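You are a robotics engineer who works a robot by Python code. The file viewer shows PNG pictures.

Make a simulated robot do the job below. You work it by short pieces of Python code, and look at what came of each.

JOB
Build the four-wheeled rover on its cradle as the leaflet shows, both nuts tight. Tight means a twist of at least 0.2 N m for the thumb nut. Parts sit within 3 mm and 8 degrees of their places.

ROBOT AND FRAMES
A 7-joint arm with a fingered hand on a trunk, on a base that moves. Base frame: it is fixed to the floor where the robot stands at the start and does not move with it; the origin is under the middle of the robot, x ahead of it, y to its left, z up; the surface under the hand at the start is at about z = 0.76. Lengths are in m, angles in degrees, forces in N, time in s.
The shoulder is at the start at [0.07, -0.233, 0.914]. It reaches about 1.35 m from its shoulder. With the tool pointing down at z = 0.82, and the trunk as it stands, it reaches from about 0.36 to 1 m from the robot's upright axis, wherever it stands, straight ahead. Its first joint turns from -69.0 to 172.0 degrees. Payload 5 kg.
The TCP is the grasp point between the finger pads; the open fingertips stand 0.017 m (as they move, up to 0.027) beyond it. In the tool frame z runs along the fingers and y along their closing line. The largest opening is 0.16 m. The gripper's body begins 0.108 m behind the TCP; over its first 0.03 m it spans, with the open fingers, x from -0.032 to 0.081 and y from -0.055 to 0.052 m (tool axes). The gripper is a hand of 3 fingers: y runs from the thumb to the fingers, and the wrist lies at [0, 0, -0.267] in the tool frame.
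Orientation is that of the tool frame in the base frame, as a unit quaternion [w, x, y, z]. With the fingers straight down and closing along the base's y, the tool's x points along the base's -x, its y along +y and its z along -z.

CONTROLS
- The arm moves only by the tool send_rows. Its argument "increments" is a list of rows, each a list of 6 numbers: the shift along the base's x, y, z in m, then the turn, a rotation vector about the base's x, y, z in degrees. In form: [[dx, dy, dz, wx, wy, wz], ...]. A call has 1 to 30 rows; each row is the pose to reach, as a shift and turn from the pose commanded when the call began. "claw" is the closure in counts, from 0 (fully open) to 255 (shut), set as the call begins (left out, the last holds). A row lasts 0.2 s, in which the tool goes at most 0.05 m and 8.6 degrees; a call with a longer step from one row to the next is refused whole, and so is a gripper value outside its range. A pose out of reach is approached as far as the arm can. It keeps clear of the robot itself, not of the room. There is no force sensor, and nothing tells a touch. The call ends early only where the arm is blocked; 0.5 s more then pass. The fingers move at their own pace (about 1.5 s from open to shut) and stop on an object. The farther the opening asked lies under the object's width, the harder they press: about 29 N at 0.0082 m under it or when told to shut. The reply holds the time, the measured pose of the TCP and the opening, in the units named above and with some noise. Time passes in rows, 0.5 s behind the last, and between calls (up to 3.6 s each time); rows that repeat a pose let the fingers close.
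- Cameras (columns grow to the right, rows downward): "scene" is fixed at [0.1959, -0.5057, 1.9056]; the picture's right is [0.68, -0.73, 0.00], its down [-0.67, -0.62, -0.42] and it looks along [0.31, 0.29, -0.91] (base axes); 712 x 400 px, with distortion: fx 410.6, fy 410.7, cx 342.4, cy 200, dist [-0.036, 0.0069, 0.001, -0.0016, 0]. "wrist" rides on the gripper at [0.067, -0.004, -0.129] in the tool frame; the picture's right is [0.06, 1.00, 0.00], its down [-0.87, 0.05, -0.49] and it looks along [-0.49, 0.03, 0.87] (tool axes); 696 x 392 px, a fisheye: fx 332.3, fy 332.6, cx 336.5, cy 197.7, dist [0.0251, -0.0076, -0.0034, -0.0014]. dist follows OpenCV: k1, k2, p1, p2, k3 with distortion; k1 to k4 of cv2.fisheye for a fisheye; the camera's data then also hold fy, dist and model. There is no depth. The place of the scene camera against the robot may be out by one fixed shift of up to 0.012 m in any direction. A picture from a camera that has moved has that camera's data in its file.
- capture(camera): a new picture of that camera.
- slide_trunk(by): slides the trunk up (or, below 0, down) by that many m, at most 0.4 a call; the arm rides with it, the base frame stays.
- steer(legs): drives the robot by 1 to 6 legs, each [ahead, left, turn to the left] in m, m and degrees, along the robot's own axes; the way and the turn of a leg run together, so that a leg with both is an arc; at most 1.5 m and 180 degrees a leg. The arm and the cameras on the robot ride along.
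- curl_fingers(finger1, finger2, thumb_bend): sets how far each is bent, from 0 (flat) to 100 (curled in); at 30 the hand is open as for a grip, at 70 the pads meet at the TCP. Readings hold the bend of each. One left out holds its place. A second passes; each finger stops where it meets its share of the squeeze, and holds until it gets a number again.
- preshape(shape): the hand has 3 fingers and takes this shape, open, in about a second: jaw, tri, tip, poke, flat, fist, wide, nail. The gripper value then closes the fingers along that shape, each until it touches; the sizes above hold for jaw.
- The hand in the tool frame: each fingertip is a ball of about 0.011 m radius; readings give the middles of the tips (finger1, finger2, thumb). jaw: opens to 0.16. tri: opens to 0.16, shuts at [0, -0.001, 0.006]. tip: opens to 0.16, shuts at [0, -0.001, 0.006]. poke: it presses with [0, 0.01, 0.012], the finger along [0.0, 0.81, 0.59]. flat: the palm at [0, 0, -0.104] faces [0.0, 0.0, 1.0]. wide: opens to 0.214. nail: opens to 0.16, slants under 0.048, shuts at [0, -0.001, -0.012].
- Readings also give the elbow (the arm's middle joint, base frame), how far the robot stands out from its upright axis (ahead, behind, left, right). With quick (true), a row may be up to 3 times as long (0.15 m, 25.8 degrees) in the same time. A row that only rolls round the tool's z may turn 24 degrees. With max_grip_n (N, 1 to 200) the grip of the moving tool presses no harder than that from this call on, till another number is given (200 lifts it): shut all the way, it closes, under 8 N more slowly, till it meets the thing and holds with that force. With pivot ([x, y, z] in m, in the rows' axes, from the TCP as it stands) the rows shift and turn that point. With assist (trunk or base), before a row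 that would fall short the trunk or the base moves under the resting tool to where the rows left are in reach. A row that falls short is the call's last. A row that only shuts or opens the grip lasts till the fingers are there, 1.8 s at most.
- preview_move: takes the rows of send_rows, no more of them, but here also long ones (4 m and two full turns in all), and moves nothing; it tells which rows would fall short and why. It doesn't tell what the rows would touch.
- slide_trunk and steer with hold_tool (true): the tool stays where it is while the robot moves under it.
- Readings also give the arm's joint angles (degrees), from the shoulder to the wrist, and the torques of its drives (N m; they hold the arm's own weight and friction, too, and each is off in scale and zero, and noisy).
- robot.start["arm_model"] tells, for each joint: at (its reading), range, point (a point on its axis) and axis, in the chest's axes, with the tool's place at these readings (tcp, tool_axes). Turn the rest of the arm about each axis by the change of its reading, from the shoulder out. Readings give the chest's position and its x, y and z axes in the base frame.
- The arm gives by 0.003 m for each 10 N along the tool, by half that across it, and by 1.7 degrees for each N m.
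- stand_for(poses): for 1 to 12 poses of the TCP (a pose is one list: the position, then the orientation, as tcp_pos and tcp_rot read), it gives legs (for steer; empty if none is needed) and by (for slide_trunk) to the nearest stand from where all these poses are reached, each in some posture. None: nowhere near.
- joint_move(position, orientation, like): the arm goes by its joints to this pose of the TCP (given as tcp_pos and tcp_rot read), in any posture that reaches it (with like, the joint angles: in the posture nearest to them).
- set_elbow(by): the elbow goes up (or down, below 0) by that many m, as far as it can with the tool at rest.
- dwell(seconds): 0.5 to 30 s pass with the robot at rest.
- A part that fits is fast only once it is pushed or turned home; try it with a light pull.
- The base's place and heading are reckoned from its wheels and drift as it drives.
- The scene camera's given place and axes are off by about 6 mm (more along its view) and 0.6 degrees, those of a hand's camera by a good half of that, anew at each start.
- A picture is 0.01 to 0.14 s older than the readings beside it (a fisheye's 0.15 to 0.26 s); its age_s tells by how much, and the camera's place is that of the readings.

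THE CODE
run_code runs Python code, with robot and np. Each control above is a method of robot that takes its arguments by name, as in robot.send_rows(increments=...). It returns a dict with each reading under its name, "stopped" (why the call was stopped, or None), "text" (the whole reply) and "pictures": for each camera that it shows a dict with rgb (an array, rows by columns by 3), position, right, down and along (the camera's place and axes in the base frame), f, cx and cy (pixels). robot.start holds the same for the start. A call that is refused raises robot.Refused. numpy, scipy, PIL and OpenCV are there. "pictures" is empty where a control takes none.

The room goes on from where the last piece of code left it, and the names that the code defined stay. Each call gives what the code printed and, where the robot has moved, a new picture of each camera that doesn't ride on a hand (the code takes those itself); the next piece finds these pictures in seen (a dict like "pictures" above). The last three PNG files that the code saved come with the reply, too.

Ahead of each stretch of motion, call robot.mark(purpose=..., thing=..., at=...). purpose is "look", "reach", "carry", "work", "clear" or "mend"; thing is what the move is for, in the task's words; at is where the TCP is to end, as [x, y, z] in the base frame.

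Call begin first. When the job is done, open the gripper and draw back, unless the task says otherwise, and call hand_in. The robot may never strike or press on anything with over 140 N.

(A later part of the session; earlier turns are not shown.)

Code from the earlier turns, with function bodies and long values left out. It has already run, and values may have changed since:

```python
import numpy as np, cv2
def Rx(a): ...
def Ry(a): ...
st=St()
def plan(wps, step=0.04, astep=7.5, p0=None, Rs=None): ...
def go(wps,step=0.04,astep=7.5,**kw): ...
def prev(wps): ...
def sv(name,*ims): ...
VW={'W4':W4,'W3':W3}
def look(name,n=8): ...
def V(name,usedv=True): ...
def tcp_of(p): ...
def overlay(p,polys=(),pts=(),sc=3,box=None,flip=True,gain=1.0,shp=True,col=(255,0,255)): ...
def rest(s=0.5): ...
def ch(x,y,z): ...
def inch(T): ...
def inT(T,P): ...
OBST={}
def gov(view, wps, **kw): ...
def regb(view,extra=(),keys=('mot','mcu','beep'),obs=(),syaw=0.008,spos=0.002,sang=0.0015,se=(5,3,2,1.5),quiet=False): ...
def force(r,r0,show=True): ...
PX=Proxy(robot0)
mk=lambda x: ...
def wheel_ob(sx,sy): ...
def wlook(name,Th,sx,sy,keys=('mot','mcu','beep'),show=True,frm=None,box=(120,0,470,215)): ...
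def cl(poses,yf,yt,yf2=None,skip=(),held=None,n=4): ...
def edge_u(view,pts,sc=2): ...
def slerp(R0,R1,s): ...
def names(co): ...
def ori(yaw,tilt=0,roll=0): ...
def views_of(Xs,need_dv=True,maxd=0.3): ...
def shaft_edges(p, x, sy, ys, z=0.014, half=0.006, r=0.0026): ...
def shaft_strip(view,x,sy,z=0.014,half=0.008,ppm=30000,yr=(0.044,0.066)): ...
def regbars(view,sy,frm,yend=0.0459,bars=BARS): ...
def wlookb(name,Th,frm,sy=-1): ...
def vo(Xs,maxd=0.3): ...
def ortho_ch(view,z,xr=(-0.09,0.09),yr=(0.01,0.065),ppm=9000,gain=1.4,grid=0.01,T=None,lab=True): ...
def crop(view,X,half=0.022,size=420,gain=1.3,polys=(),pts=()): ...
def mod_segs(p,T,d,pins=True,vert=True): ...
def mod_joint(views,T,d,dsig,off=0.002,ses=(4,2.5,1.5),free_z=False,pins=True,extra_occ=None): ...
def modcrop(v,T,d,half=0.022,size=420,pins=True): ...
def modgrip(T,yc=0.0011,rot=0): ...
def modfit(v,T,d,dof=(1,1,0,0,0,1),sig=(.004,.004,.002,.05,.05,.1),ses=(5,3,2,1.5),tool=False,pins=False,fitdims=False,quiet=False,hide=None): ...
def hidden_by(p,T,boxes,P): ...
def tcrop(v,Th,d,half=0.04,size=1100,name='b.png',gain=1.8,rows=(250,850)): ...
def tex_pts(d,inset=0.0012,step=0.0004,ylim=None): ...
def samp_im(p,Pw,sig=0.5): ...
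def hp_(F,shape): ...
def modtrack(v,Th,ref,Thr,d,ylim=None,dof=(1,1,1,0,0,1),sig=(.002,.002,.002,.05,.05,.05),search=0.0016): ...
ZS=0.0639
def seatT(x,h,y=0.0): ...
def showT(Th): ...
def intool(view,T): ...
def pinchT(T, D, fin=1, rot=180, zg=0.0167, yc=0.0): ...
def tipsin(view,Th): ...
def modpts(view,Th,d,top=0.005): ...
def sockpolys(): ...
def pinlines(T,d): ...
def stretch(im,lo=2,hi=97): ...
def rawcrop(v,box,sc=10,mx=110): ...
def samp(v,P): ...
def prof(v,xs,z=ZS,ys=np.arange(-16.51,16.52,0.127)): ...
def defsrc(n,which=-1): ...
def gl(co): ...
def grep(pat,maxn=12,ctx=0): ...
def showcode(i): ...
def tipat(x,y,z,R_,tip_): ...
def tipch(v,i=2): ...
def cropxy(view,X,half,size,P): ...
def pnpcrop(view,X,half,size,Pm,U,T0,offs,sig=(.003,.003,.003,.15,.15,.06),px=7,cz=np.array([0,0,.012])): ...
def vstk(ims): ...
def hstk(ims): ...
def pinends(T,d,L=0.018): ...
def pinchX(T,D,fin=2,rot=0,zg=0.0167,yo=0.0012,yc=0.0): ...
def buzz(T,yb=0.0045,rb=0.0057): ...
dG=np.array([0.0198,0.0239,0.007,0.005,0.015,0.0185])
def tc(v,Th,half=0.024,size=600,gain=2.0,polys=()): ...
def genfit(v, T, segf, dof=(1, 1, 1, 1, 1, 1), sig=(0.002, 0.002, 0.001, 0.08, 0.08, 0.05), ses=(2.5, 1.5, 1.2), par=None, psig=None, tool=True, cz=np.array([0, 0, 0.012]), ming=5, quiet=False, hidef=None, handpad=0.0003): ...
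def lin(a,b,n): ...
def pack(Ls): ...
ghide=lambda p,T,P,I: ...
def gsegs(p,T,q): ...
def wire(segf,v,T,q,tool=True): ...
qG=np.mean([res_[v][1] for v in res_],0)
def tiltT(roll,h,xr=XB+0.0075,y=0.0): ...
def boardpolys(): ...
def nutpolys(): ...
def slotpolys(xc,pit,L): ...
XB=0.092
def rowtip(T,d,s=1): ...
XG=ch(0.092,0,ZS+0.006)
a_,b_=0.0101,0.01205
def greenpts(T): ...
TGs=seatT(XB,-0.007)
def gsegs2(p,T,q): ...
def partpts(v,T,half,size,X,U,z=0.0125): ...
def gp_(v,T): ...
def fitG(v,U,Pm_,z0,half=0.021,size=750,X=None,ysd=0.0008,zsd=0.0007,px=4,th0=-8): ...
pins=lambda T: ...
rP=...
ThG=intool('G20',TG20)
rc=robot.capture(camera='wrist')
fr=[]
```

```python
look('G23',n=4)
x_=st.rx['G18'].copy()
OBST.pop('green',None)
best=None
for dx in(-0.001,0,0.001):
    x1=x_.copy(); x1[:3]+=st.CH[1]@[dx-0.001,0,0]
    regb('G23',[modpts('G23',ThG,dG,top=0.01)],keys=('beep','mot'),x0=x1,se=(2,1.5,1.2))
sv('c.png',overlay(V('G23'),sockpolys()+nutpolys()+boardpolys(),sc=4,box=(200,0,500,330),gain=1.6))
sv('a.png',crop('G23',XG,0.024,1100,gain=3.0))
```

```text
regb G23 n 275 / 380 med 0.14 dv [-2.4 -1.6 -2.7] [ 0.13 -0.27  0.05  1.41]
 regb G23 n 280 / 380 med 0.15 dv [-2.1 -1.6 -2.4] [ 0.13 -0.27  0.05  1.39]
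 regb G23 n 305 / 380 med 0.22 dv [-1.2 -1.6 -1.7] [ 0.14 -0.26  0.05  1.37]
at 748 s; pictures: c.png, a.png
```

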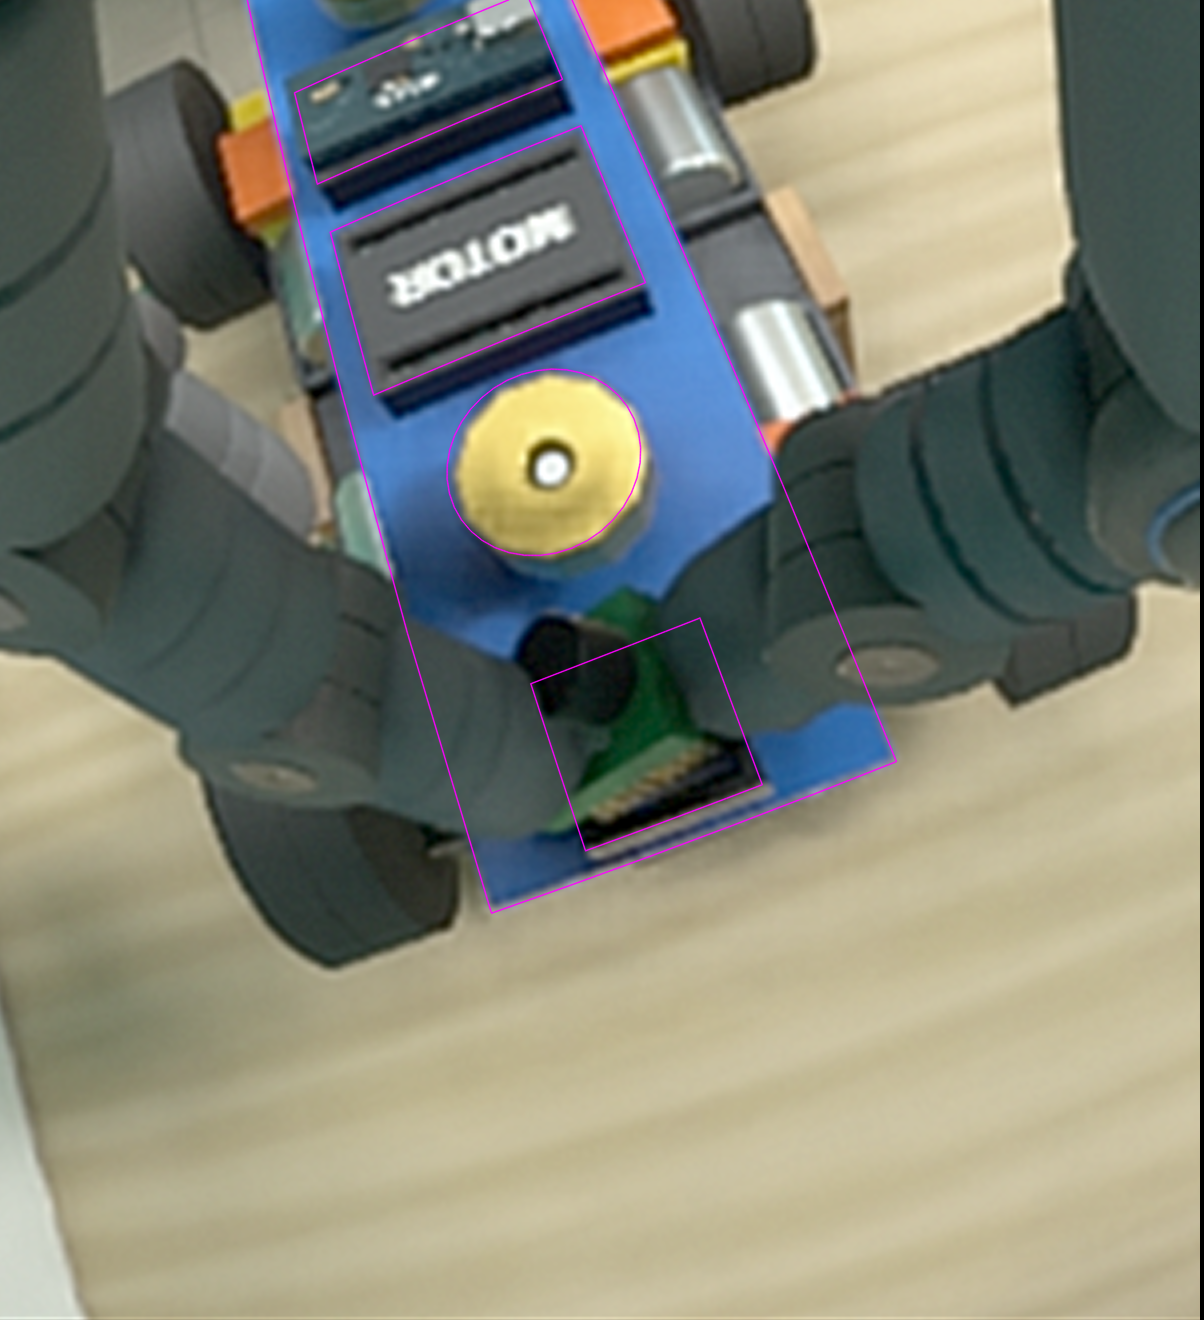

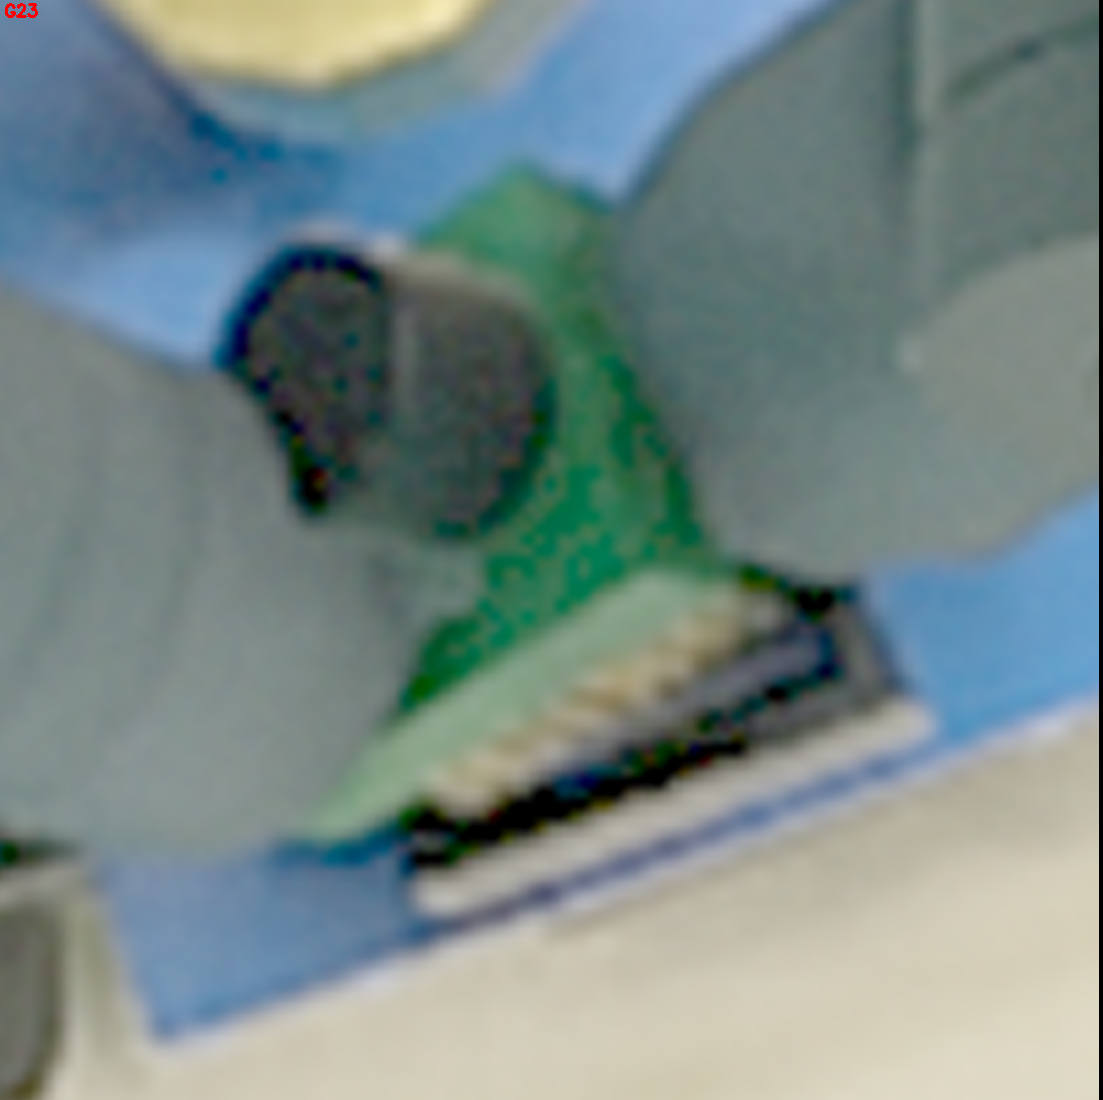

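```python
U=np.array([[525,162],[655,570],[742,590],[328,843],[306,378]],float)
Pm5=np.array([[-a_,b_,.012],[a_,b_,.012],[a_,b_,.007],[a_,-b_,.007],[qG[2],qG[3],qG[5]]])
TG23=pnpcrop('G23',XG,0.024,1100,Pm5,U,(ch(XB,0.0,ZS),st.CH[1]@Rx(30)),np.array([-1.,-1.]),sig=(.004,.004,.003,.3,.2,.2),px=6); print(inch(TG23)); pinends(TG23,dG,0.009)
for c_ in [(a_,-b_,.007),(-a_,-b_,.007),(0,-b_,.012),(0,b_,.007),(0,.0013,.0115)]: print(c_,inch((inT(TG23,np.array([c_]))[0],np.eye(3)))[0])
ThG=intool('G23',TG23); tipsin('G23',ThG); tipch('G23',0); tipch('G23',2)
sv('a.png',crop('G23',XG,0.024,1100,gain=3.0,polys=slotpolys(XB,0.015,0.019)[1:]+wire(gsegs,'G23',TG23,qG,False)+pins(TG23)+pinlines(TG23,dG)))
```

```text
resid [-2. -8. -1.  1. -9.  1.  2.  4. 11.  2.] sd [ 0.4  0.9  1.1 18.6 20.1 12.7]
(array([91.1,  0.4, 65.6]), array([ 27.73, -11.64,  -0.82]))
[[84.5, -7.5, 60.0], [83.0, 8.5, 68.2], [99.2, -7.7, 63.0], [97.7, 8.3, 71.2]]
(0.0101, -0.01205, 0.007) [100.7 -13.7  68.2]
(-0.0101, -0.01205, 0.007) [ 80.9 -13.4  64.1]
(0, -0.01205, 0.012) [ 89.9 -15.9  70.5]
(0, 0.01205, 0.007) [88.8  7.8 77.2]
(0, 0.0013, 0.0115) [88.9 -3.8 76.2]
  in tool [ 7.1 -1.4 16.5] yaw 161.0 up [ 9.1 36.5]
  tips in part [[4.9, -3.7, 16.8], [-37.0, -23.9, 37.5], [-2.5, 17.4, -0.7]]
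  tip 0 in chassis [ 93.1 -10.8  79.4] [0.0155, 0.0103, 0.0059]
  tip 2 in chassis [87.3 16.2 72.5] [-0.0005, -0.0132, 0.0058]
at 748 s; pictures: a.png
```

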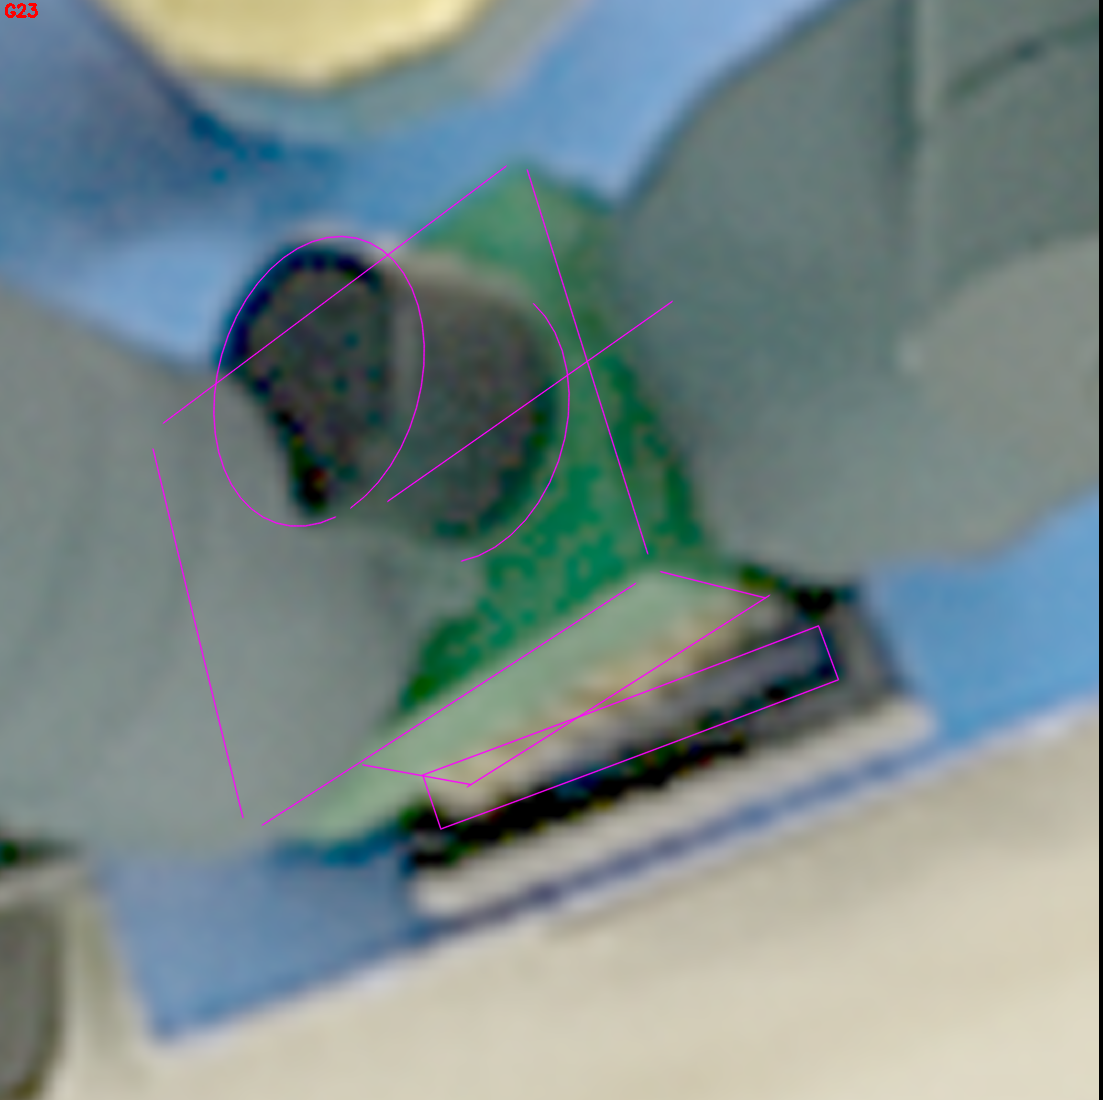

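```python
r=PX.curl_fingers(thumb_bend=62); st.last=r; print(r['fingertips'],r['bend']); force(r,rP); look('G24',n=3)
regb('G24',[modpts('G24',ThG,dG,top=0.01)],keys=('beep','mot'),x0=st.rx['G23'],se=(2,1.5,1.2)); tipch('G24',0); tipch('G24',2)
sv('a.png',crop('G24',XG,0.024,1100,gain=3.0))
```

```text
[[0.015, 0.0126, 0.0063], [-0.0148, 0.0512, 0.0066], [0.0003, -0.0284, 0.0052]] [69.0, 49.0, 62.0]
  F(chassis axes) [-0.1  0.3  0.3] resid [-0.02 -0.74 -0.05 -0.34 -0.03  0.05 -0.01]
 regb G24 n 317 / 408 med 0.25 dv [-1.6 -2.  -3.2] [ 0.15 -0.29  0.05  1.32]
  tip 0 in chassis [ 92.2 -12.8  78.2] [0.015, 0.0126, 0.0063]
  tip 2 in chassis [94.1 29.8 69.5] [0.0003, -0.0284, 0.0052]
at 752 s; pictures: scene, a.png
```

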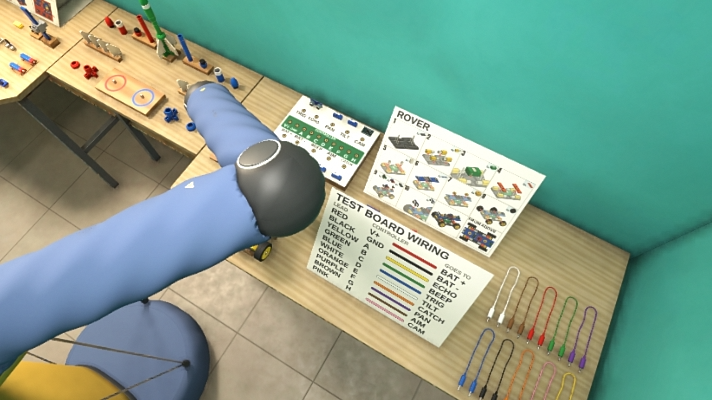

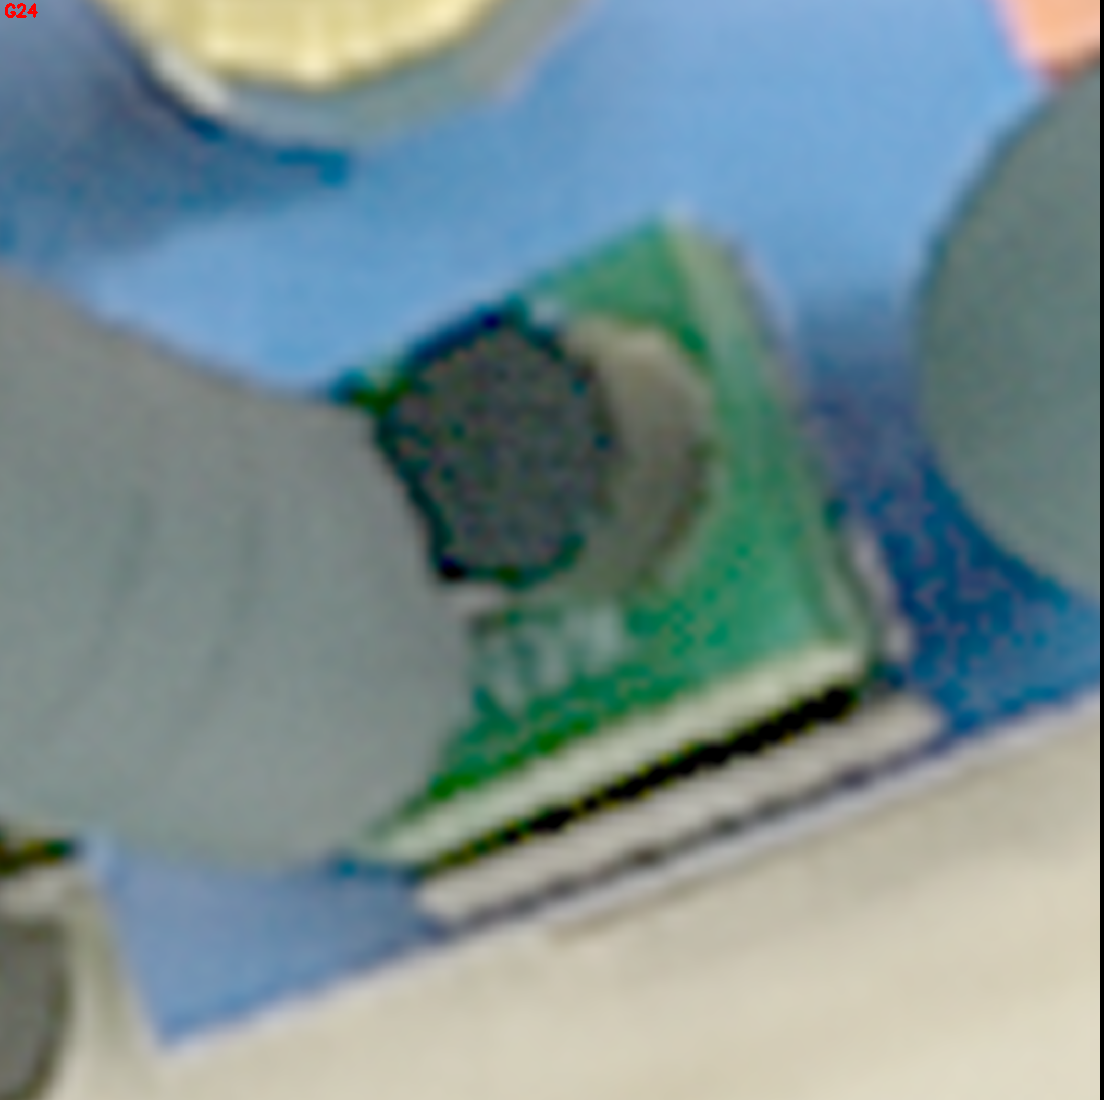

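```python
look('G25',n=12); regb('G25',[modpts('G24',ThG,dG,top=0.01)],keys=('beep','mot'),x0=st.rx['G24'],se=(2,1.5,1.2))
U=np.array([[665,222],[822,645],[868,668],[385,872],[735,240],[497,450]],float)
Pm5=np.array([[-a_,b_,.012],[a_,b_,.012],[a_,b_,.007],[a_,-b_,.007],[-a_,b_,.007],[qG[2],qG[3],qG[5]]])
TG24=pnpcrop('G24',XG,0.024,1100,Pm5,U,(ch(XB,0.0,ZS-0.004),st.CH[1]@Rx(10)),np.array([-1.,-1.]),sig=(.004,.004,.003,.3,.2,.2),px=6); print(inch(TG24)); pinends(TG24,dG,0.009)
TG25,_=genfit('G25',TG24,gsegs,par=qG,hidef=ghide,ming=4,tool=False,ses=(2,1.5,1.2),sig=(.002,.002,.001,.08,.08,.05)); print(inch(TG25)); pinends(TG25,dG,0.009)
sv('a.png',hstk([crop('G25',XG,0.02,750,gain=3.0,polys=wire(gsegs,'G25',T_,qG,False)) for T_ in(TG25,TGs)]))
sv('b.png',crop('G25',XG,0.024,1100,gain=3.0))
```

```text
regb G25 n 317 / 406 med 0.24 dv [-1.7 -2.  -3.2] [ 0.15 -0.31  0.05  1.31]
 resid [  8.  -5.  -3.   9.  -1.   0.   7.  -0. -12.   3.   2.  -7.] sd [ 0.3  0.3  1.1 18.2 19.2 10. ]
(array([92.7,  1.9, 61.8]), array([15.89, -3.55, -1.52]))
[[85.1, -6.6, 58.9], [85.3, 10.7, 63.8], [100.1, -7.0, 59.8], [100.3, 10.3, 64.7]]
 fit G25 n 71 / 156 d [-0.6  0.1 -0.2 56.6 83.8 -5.7] sd [ 0.22  0.29  0.75 14.95 14.22  7.06] edges [None, 0.01, 0.02, None, 0.03, -0.12]
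(array([91.1,  2.7, 61.8]), array([19.11,  1.13, -0.39]))
[[83.5, -5.7, 59.0], [83.7, 11.3, 64.9], [98.5, -5.8, 58.7], [98.7, 11.2, 64.6]]
at 752 s; pictures: a.png, b.png
```

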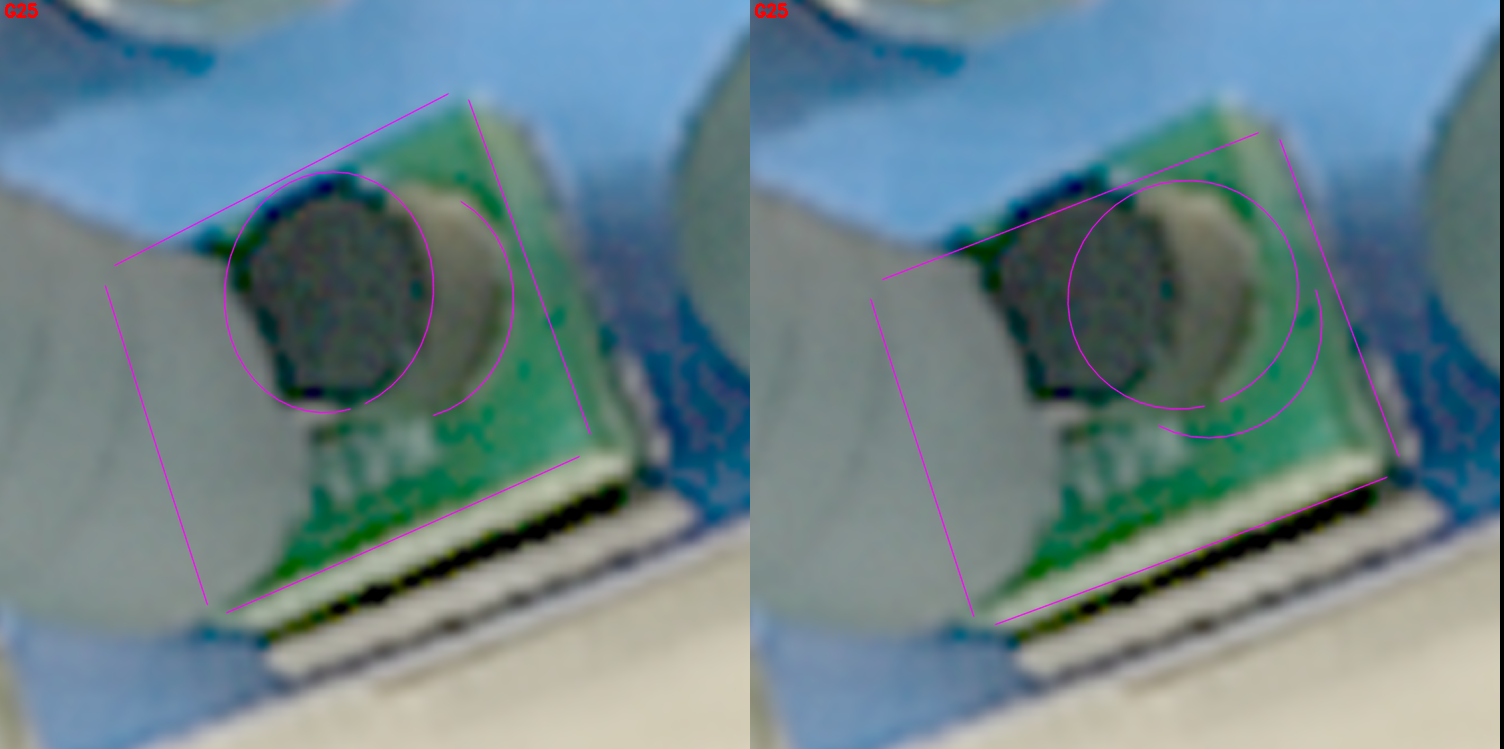

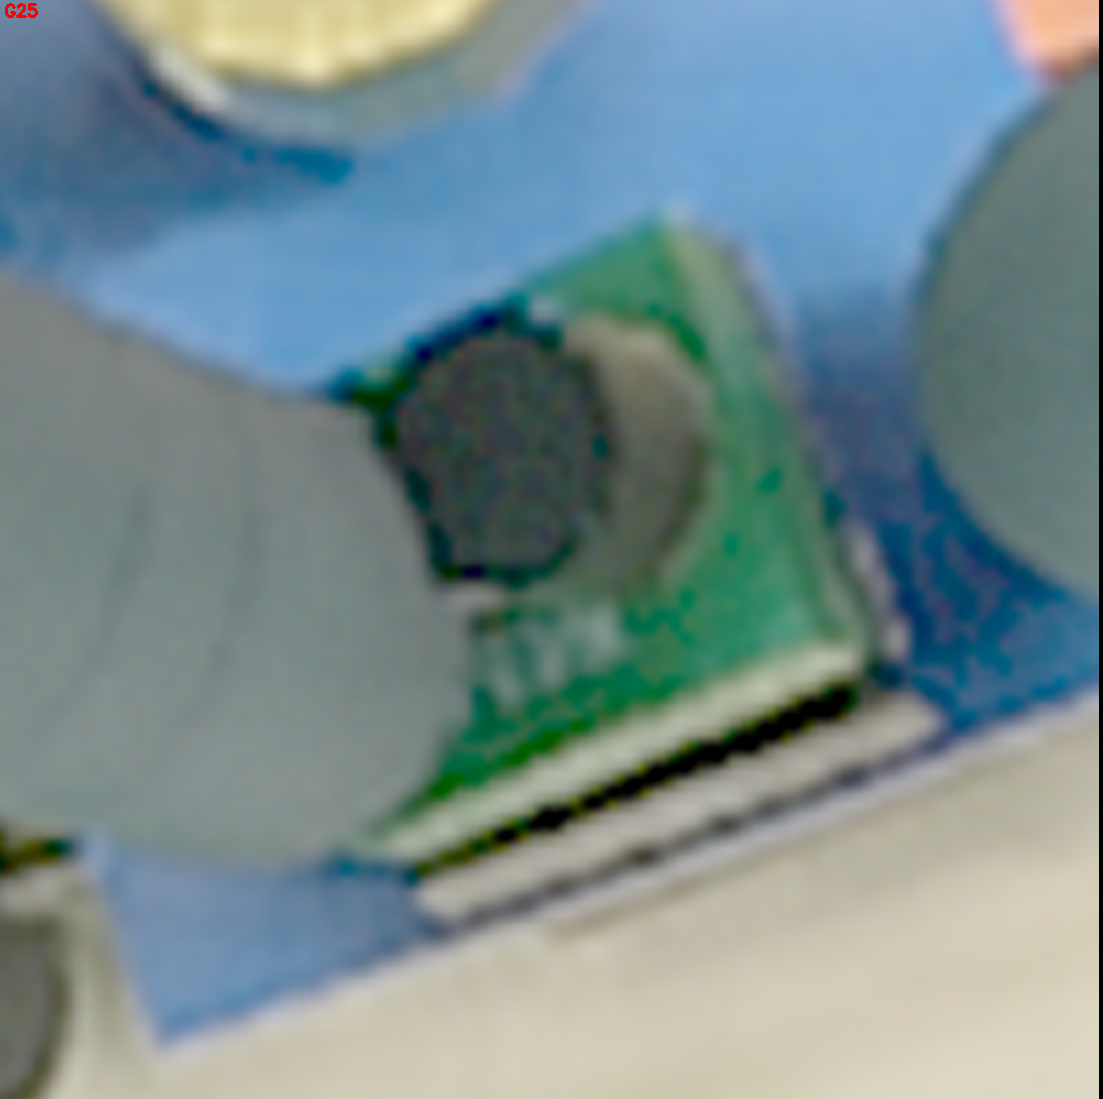

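```python
r=PX.curl_fingers(finger1=60); st.last=r; print(r['fingertips'],r['bend']); look('G26',n=6)
regb('G26',[modpts('G24',intool('G25',TG25),dG,top=0.01)],keys=('beep','mot'),x0=st.rx['G25'],se=(2,1.5,1.2))
TG26,_=genfit('G26',TG25,gsegs,par=qG,hidef=ghide,ming=4,tool=False,ses=(5,3,2,1.5,1.2),sig=(.002,.002,.001,.1,.08,.05)); print(inch(TG26)); pinends(TG26,dG,0.009)
sv('a.png',hstk([crop('G26',XG,0.02,750,gain=2.6,polys=pp) for pp in((),wire(gsegs,'G26',TG26,qG,False))]))
```

```text
[[0.0146, 0.0305, 0.0061], [-0.0148, 0.0512, 0.0066], [0.0003, -0.0284, 0.0052]] [60.0, 49.0, 62.0]
  in tool [ 5.4 -3.9 18.5] yaw 157.6 up [18.  25.9]
 regb G26 n 328 / 444 med 0.25 dv [-2.  -1.9 -2.8] [ 0.16 -0.34  0.05  1.3 ]
 fit G26 n 100 / 156 d [ 0.1  0.8  0.1 31.8 -2.9  0.5] sd [ 0.13  0.31  0.58  7.59 13.97  7.15] edges [-0.05, -0.01, -0.15, None, 0.06, 0.54]
(array([91.2,  3.8, 62.3]), array([20.93,  0.96, -0.42]))
[[83.6, -4.5, 59.2], [83.8, 12.3, 65.7], [98.6, -4.6, 59.0], [98.8, 12.2, 65.4]]
at 753 s; pictures: scene, a.png
```

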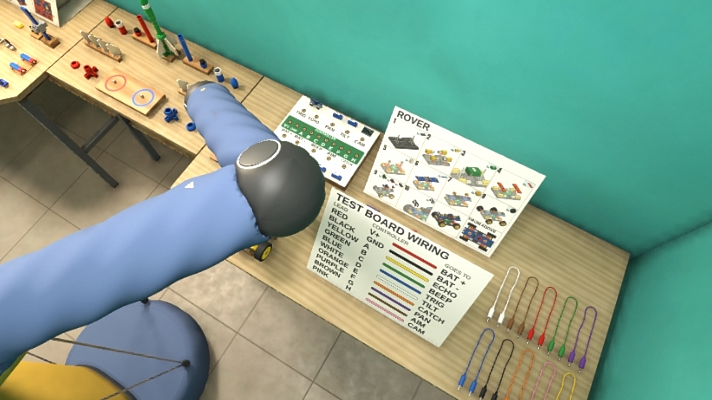

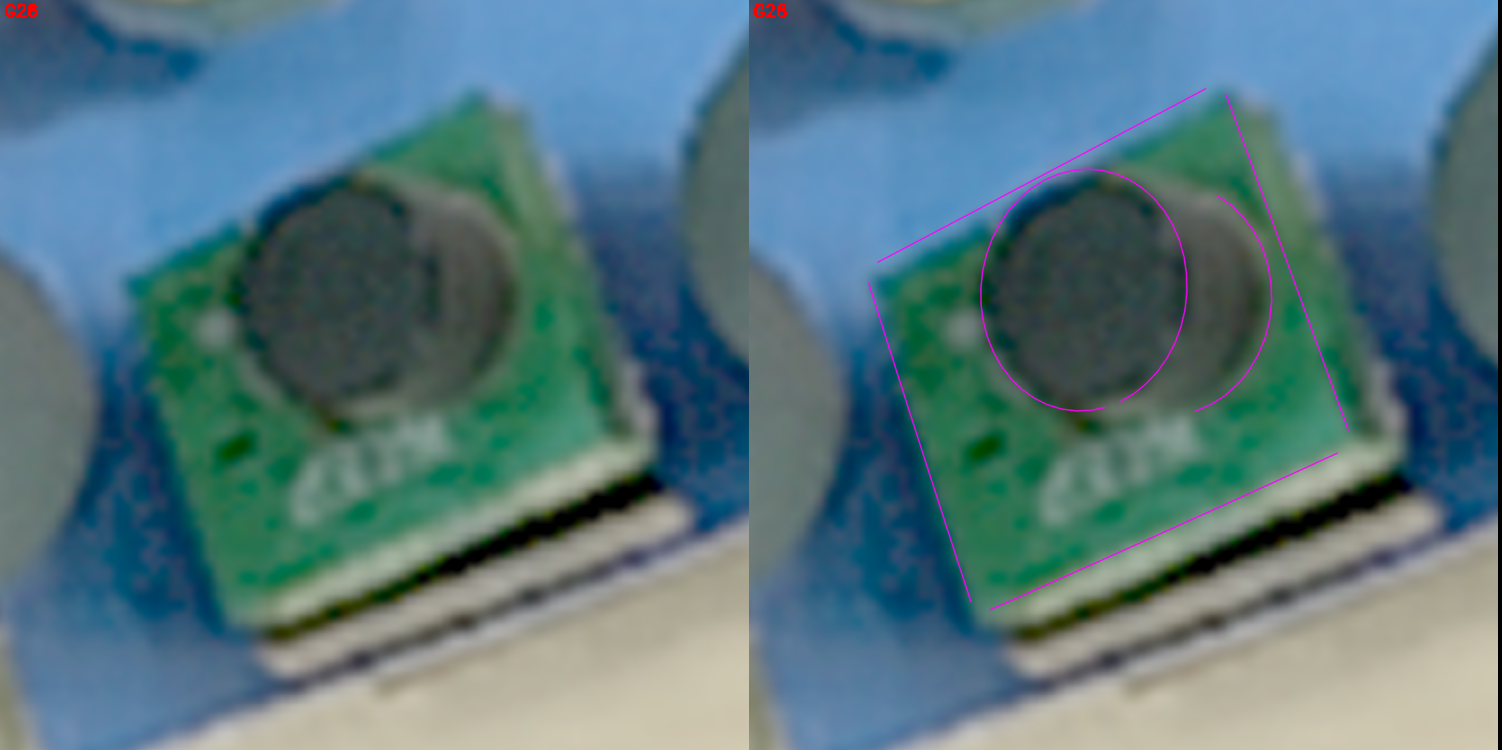

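```python
t26,R26=tcp_of(V('G26')); thG=np.array(VW['G26']['rd']['fingertips'][2]); tipch('G26',2)
PX.mark(purpose='mend',thing='green beeper module, nudged back over its slots',at=tipat(91.5,18.5,75,R26,thG).tolist())
gov('G26',[(tipat(92,25,74.5,R26,thG),None,0.004),(tipat(91.7,18.5,74.8,R26,thG),None,0.0013)]); rest(); look('G27',n=8); force(st.last,rP)
regb('G27',[modpts('G27',intool('G27',TG26),dG,top=0.01)],keys=('beep','mot'),x0=st.rx['G26'],se=(2,1.5,1.2)); tipch('G27',2)
T_=(TG26[0]+st.CH[1]@[0,-0.003,0],TG26[1])
TG27,_=genfit('G27',T_,gsegs,par=qG,hidef=ghide,ming=4,tool=False,ses=(5,3,2,1.5,1.2),sig=(.002,.003,.001,.1,.08,.05)); print(inch(TG27)); pinends(TG27,dG,0.009)
sv('a.png',hstk([crop('G27',XG,0.02,750,gain=2.6,polys=pp) for pp in((),wire(gsegs,'G27',TG27,qG,False)+sockpolys())]))
```

```text
tip 2 in chassis [94.  29.9 69.8] [0.0003, -0.0284, 0.0052]
t 755.2 tcp [0.435, -0.026, 0.8897] err mm [ 3.  -0.5  0.6] deg [0.3 0.2 0.3] gap 0.0459 stopped None
  F(chassis axes) [-0.4 -4.7 -1.2] resid [-0.58 -0.64  0.25 -0.27 -0.05  0.03  0.07]
  in tool [  0.5 -16.5  22.5] yaw 156.4 up [18.5 27.2]
 regb G27 n 338 / 433 med 0.22 dv [-1.2 -1.1 -0.8] [ 0.16 -0.37  0.05  1.52]
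  tip 2 in chassis [92.6 19.1 76.3] [0.0001, -0.0271, 0.005]
 fit G27 n 84 / 156 d [ -0.1   0.4  -1.6 -63.  -48.2  23.3] sd [ 0.16  0.31  0.58  8.58 10.03  6.91] edges [-0.01, 0.24, 0.14, 0.14, -0.08, -0.51]
(array([91.7,  1.1, 60.7]), array([17.32, -2.08, -0.06]))
[[84.3, -7.5, 57.8], [84.1, 9.7, 63.1], [99.3, -7.5, 58.3], [99.1, 9.7, 63.7]]
at 756 s; pictures: scene, a.png
```

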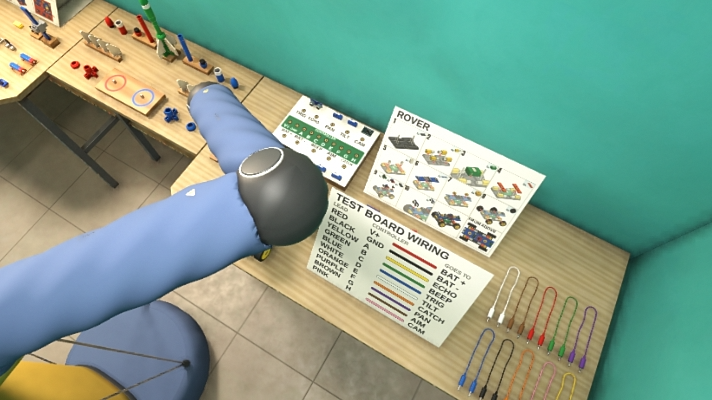

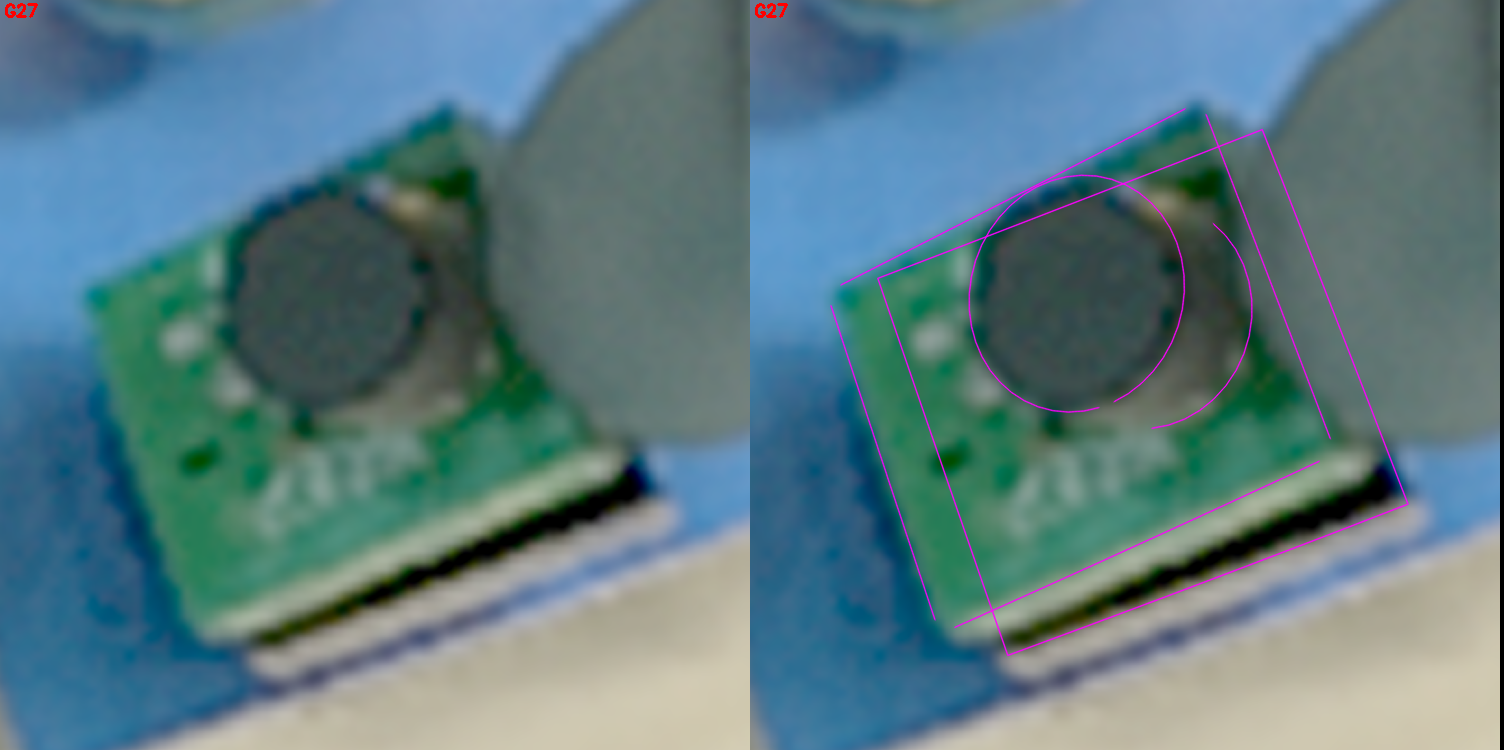

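```python
regb('G27',[modpts('G27',intool('G27',TG27),dG,top=0.01)],keys=('beep','mot'),x0=st.rx['G26']+np.r_[0,0,-0.0007,0,0,0,0],se=(1.5,1.2)); tipch('G27',2)
OBST['green']=greenpts(TG27)
e26=t26-VW['G26']['cmd_p']; E26=R26@VW['G26']['cmd_R'].T
RG2=st.CH[1]@Ry(7.5)@st.CH[1].T@R26; print(inch((t26,R26))[1],inch((t26,RG2))[1],st.CH[1].T@RG2[:,2])
Rh=slerp(R26,RG2,0.5)
wps=[(tipat(92,23,77,R26,thG),R26,0.005),(tipat(91.5,21,92,Rh,thG),Rh,0.016),(tipat(91,11,100.5,RG2,thG),RG2,0.014),(tipat(90.8,1,99.5,RG2,thG),RG2,0.01)]
c_=cl(plan([(w_[0],w_[1],0.002) for w_ in wps],p0=st.p+e26,Rs=R26,astep=2)[2:],0.0305,0.0284,yf2=0.051,n=3); print(c_)
wc=[(w_[0]-e26,E26.T@w_[1],w_[2]) for w_ in wps]
if c_[0][1]>-1 and 'every row is in reach' in prev(wc):
    PX.mark(purpose='work',thing='green beeper module, levelled and pressed home with the thumb',at=tipat(91,4,86,RG2,thG).tolist())
    go(wc); rest(); look('G28',n=10); rP=st.last
    regb('G28',[OBST['green']],keys=('beep','mot'),x0=st.rx['G26'],se=(3,2,1.5,1.2)); tipch('G28',2)
    TG28,_=genfit('G28',TG27,gsegs2,par=qG,ming=4,tool=False,ses=(3,2,1.5,1.2),sig=(.001,.002,.001,.1,.05,.03)); print(inch(TG28)); pinends(TG28,dG,0.009)
    sv('a.png',hstk([crop('G28',XG,0.02,750,gain=2.6,polys=pp) for pp in((),wire(gsegs,'G28',TG28,qG,False)+sockpolys()+pins(TG28))]))
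```

```text
in tool [  2.4 -12.9  24. ] yaw 158.2 up [14.9 25.4]
 regb G27 n 175 / 433 med 0.19 dv [-3.  -1.8 -4.2] [ 0.15 -0.34  0.05  1.45]
  tip 2 in chassis [90.8 18.3 72.8] [0.0001, -0.0271, 0.005]
[170.07 -11.32 -20.73] [167.42  -4.3  -20.36] [-0.00726506 -0.22963842 -0.9732489 ]
[('green', 2.5, 'thtip'), ('sock', 5.6, 'thtip'), ('pcb', 10.0, 'thtip')]
every row is in reach
fingertips at the last pose, as now bent (base frame): [[0.45, -0.079, 0.916], [0.417, -0.095, 0.918], [0.445, -0.021, 0.905]]
t 757.4 tcp [0.4376, -0.044, 0.9138] err mm [ 1.3 -1.5 -1.4] deg [0.1 0.  0.3] gap 0.0444 stopped None
 regb G28 n 359 / 403 med 0.25 dv [-1.   0.  -0.9] [ 0.16 -0.37  0.05  1.52]
  tip 2 in chassis [ 91.4   0.6 100.4] [-0.001, -0.028, 0.0046]
 fit G28 n 49 / 96 d [  0.3  -0.3  -0.1   5.8 -15.5  -6.5] sd [ 0.33  0.37  0.9  43.46 25.66 12.52] edges [-0.01, 0.01, 0.05, 0.01]
(array([92.1,  0.9, 60.5]), array([17.68, -2.82, -0.69]))
[[84.7, -7.6, 57.4], [84.6, 9.5, 62.9], [99.7, -7.8, 58.2], [99.6, 9.4, 63.6]]
at 758 s; pictures: scene, a.png
```

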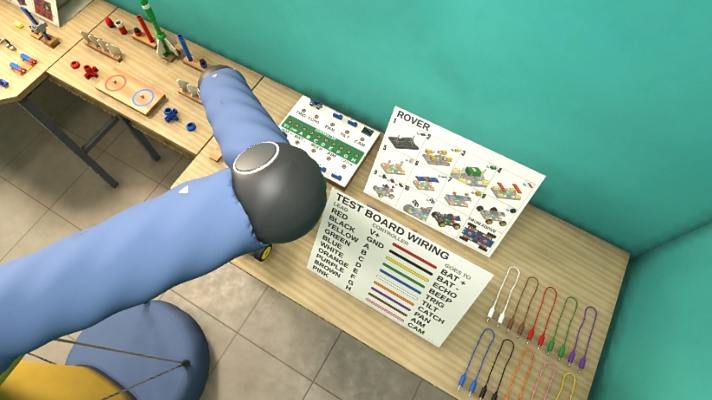

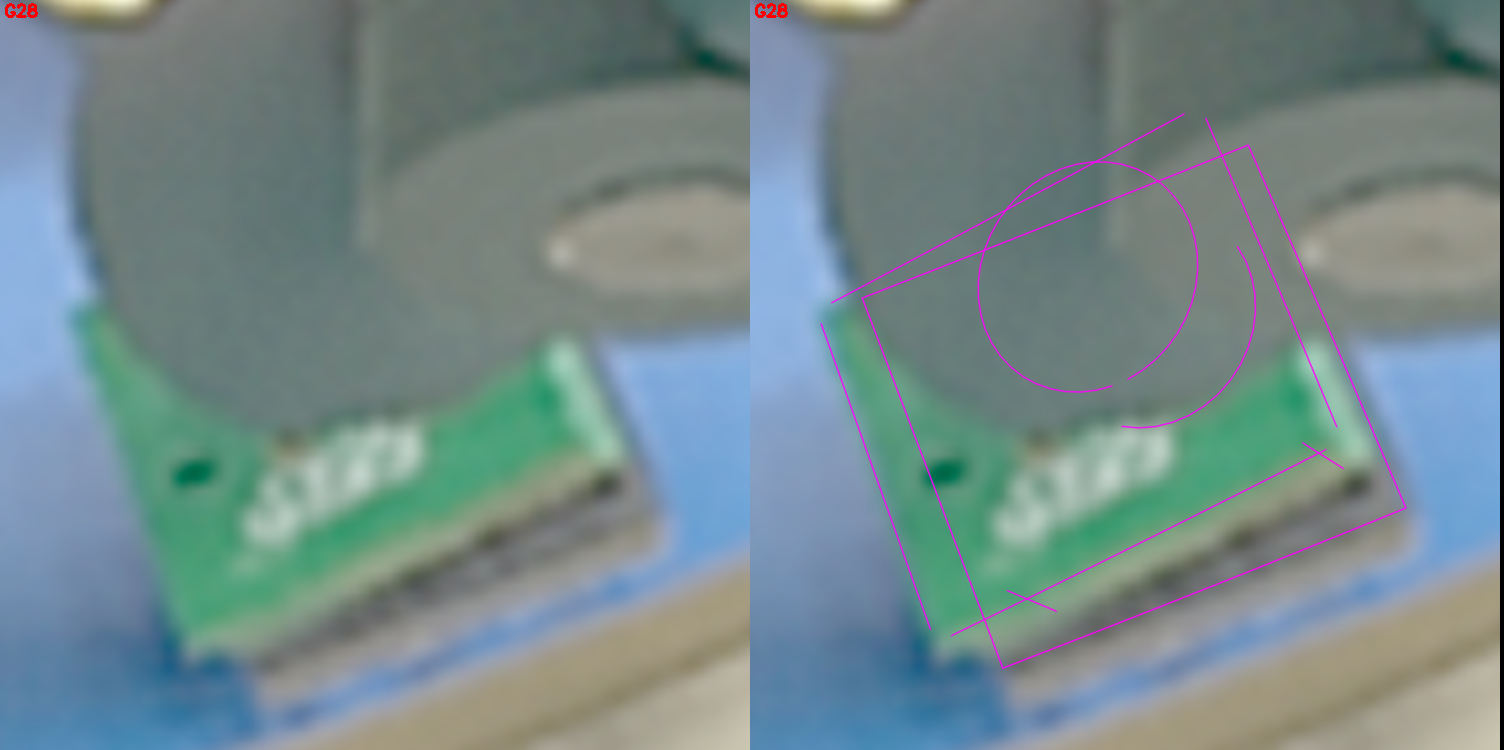

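```python
t28,R28=tcp_of(V('G28')); thG=np.array(VW['G28']['rd']['fingertips'][2])
gov('G28',[(tipat(91.2,1.0,96.5,R28,thG),None,0.004),(tipat(91.2,1.0,93.2,R28,thG),None,0.0012)]); rest(); look('G29',n=10); force(st.last,rP)
regb('G29',[OBST['green']],keys=('beep','mot'),x0=st.rx['G28'],se=(3,2,1.5,1.2)); tipch('G29',2)
sv('a.png',hstk([crop(v,XG,0.02,750,gain=2.6) for v in('G28','G29')]))
```

```text
t 759.2 tcp [0.4379, -0.0426, 0.9115] err mm [ 1.8 -0.5  3.4] deg [0.3 0.  0.3] gap 0.0445 stopped None
  F(chassis axes) [  2.5  -0.7 -10.6] resid [-0.09  0.12  0.08 -0.36  0.    0.07  0.06]
 regb G29 n 365 / 410 med 0.25 dv [-1.4 -0.7 -1. ] [ 0.15 -0.37  0.05  1.44]
  tip 2 in chassis [91.1  1.6 97.7] [-0.0003, -0.0274, 0.005]
at 760 s; pictures: scene, a.png
```

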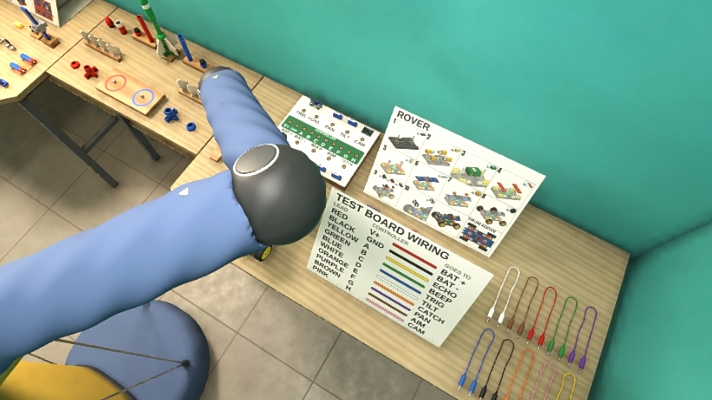

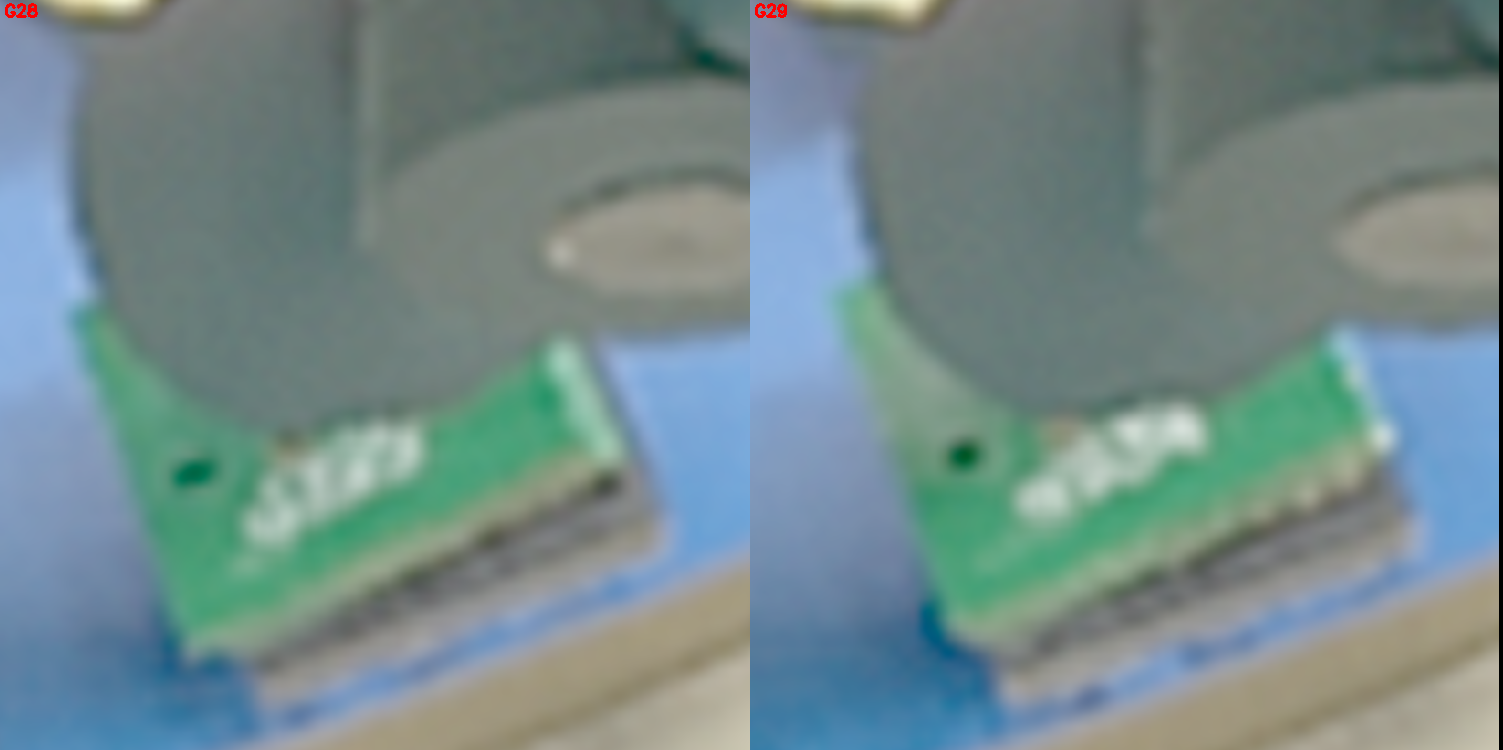

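```python
go([(st.p+st.CH[1]@[0.0,-0.0022,0.0008],None,0.0008)]); rest(); look('G30',n=10); force(st.last,rP)
regb('G30',[OBST['green']],keys=('beep','mot'),x0=st.rx['G29'],se=(3,2,1.5,1.2)); tipch('G30',2)
sv('a.png',hstk([crop(v,XG,0.02,750,gain=2.6) for v in('G29','G30')]))
```

```text
t 760.8 tcp [0.4378, -0.0422, 0.9121] err mm [1.3 2.  3.2] deg [0.5 0.1 0.5] gap 0.0441 stopped None
  F(chassis axes) [-0.3  0.4 -0.3] resid [ 0.52  0.05 -0.28  0.22  0.02 -0.03 -0.  ]
 regb G30 n 368 / 402 med 0.26 dv [-1.1 -0.7  0.4] [ 0.15 -0.37  0.05  1.63]
  tip 2 in chassis [92.4  3.8 99.7] [-0.0005, -0.0305, 0.0006]
at 761 s; pictures: scene, a.png
```

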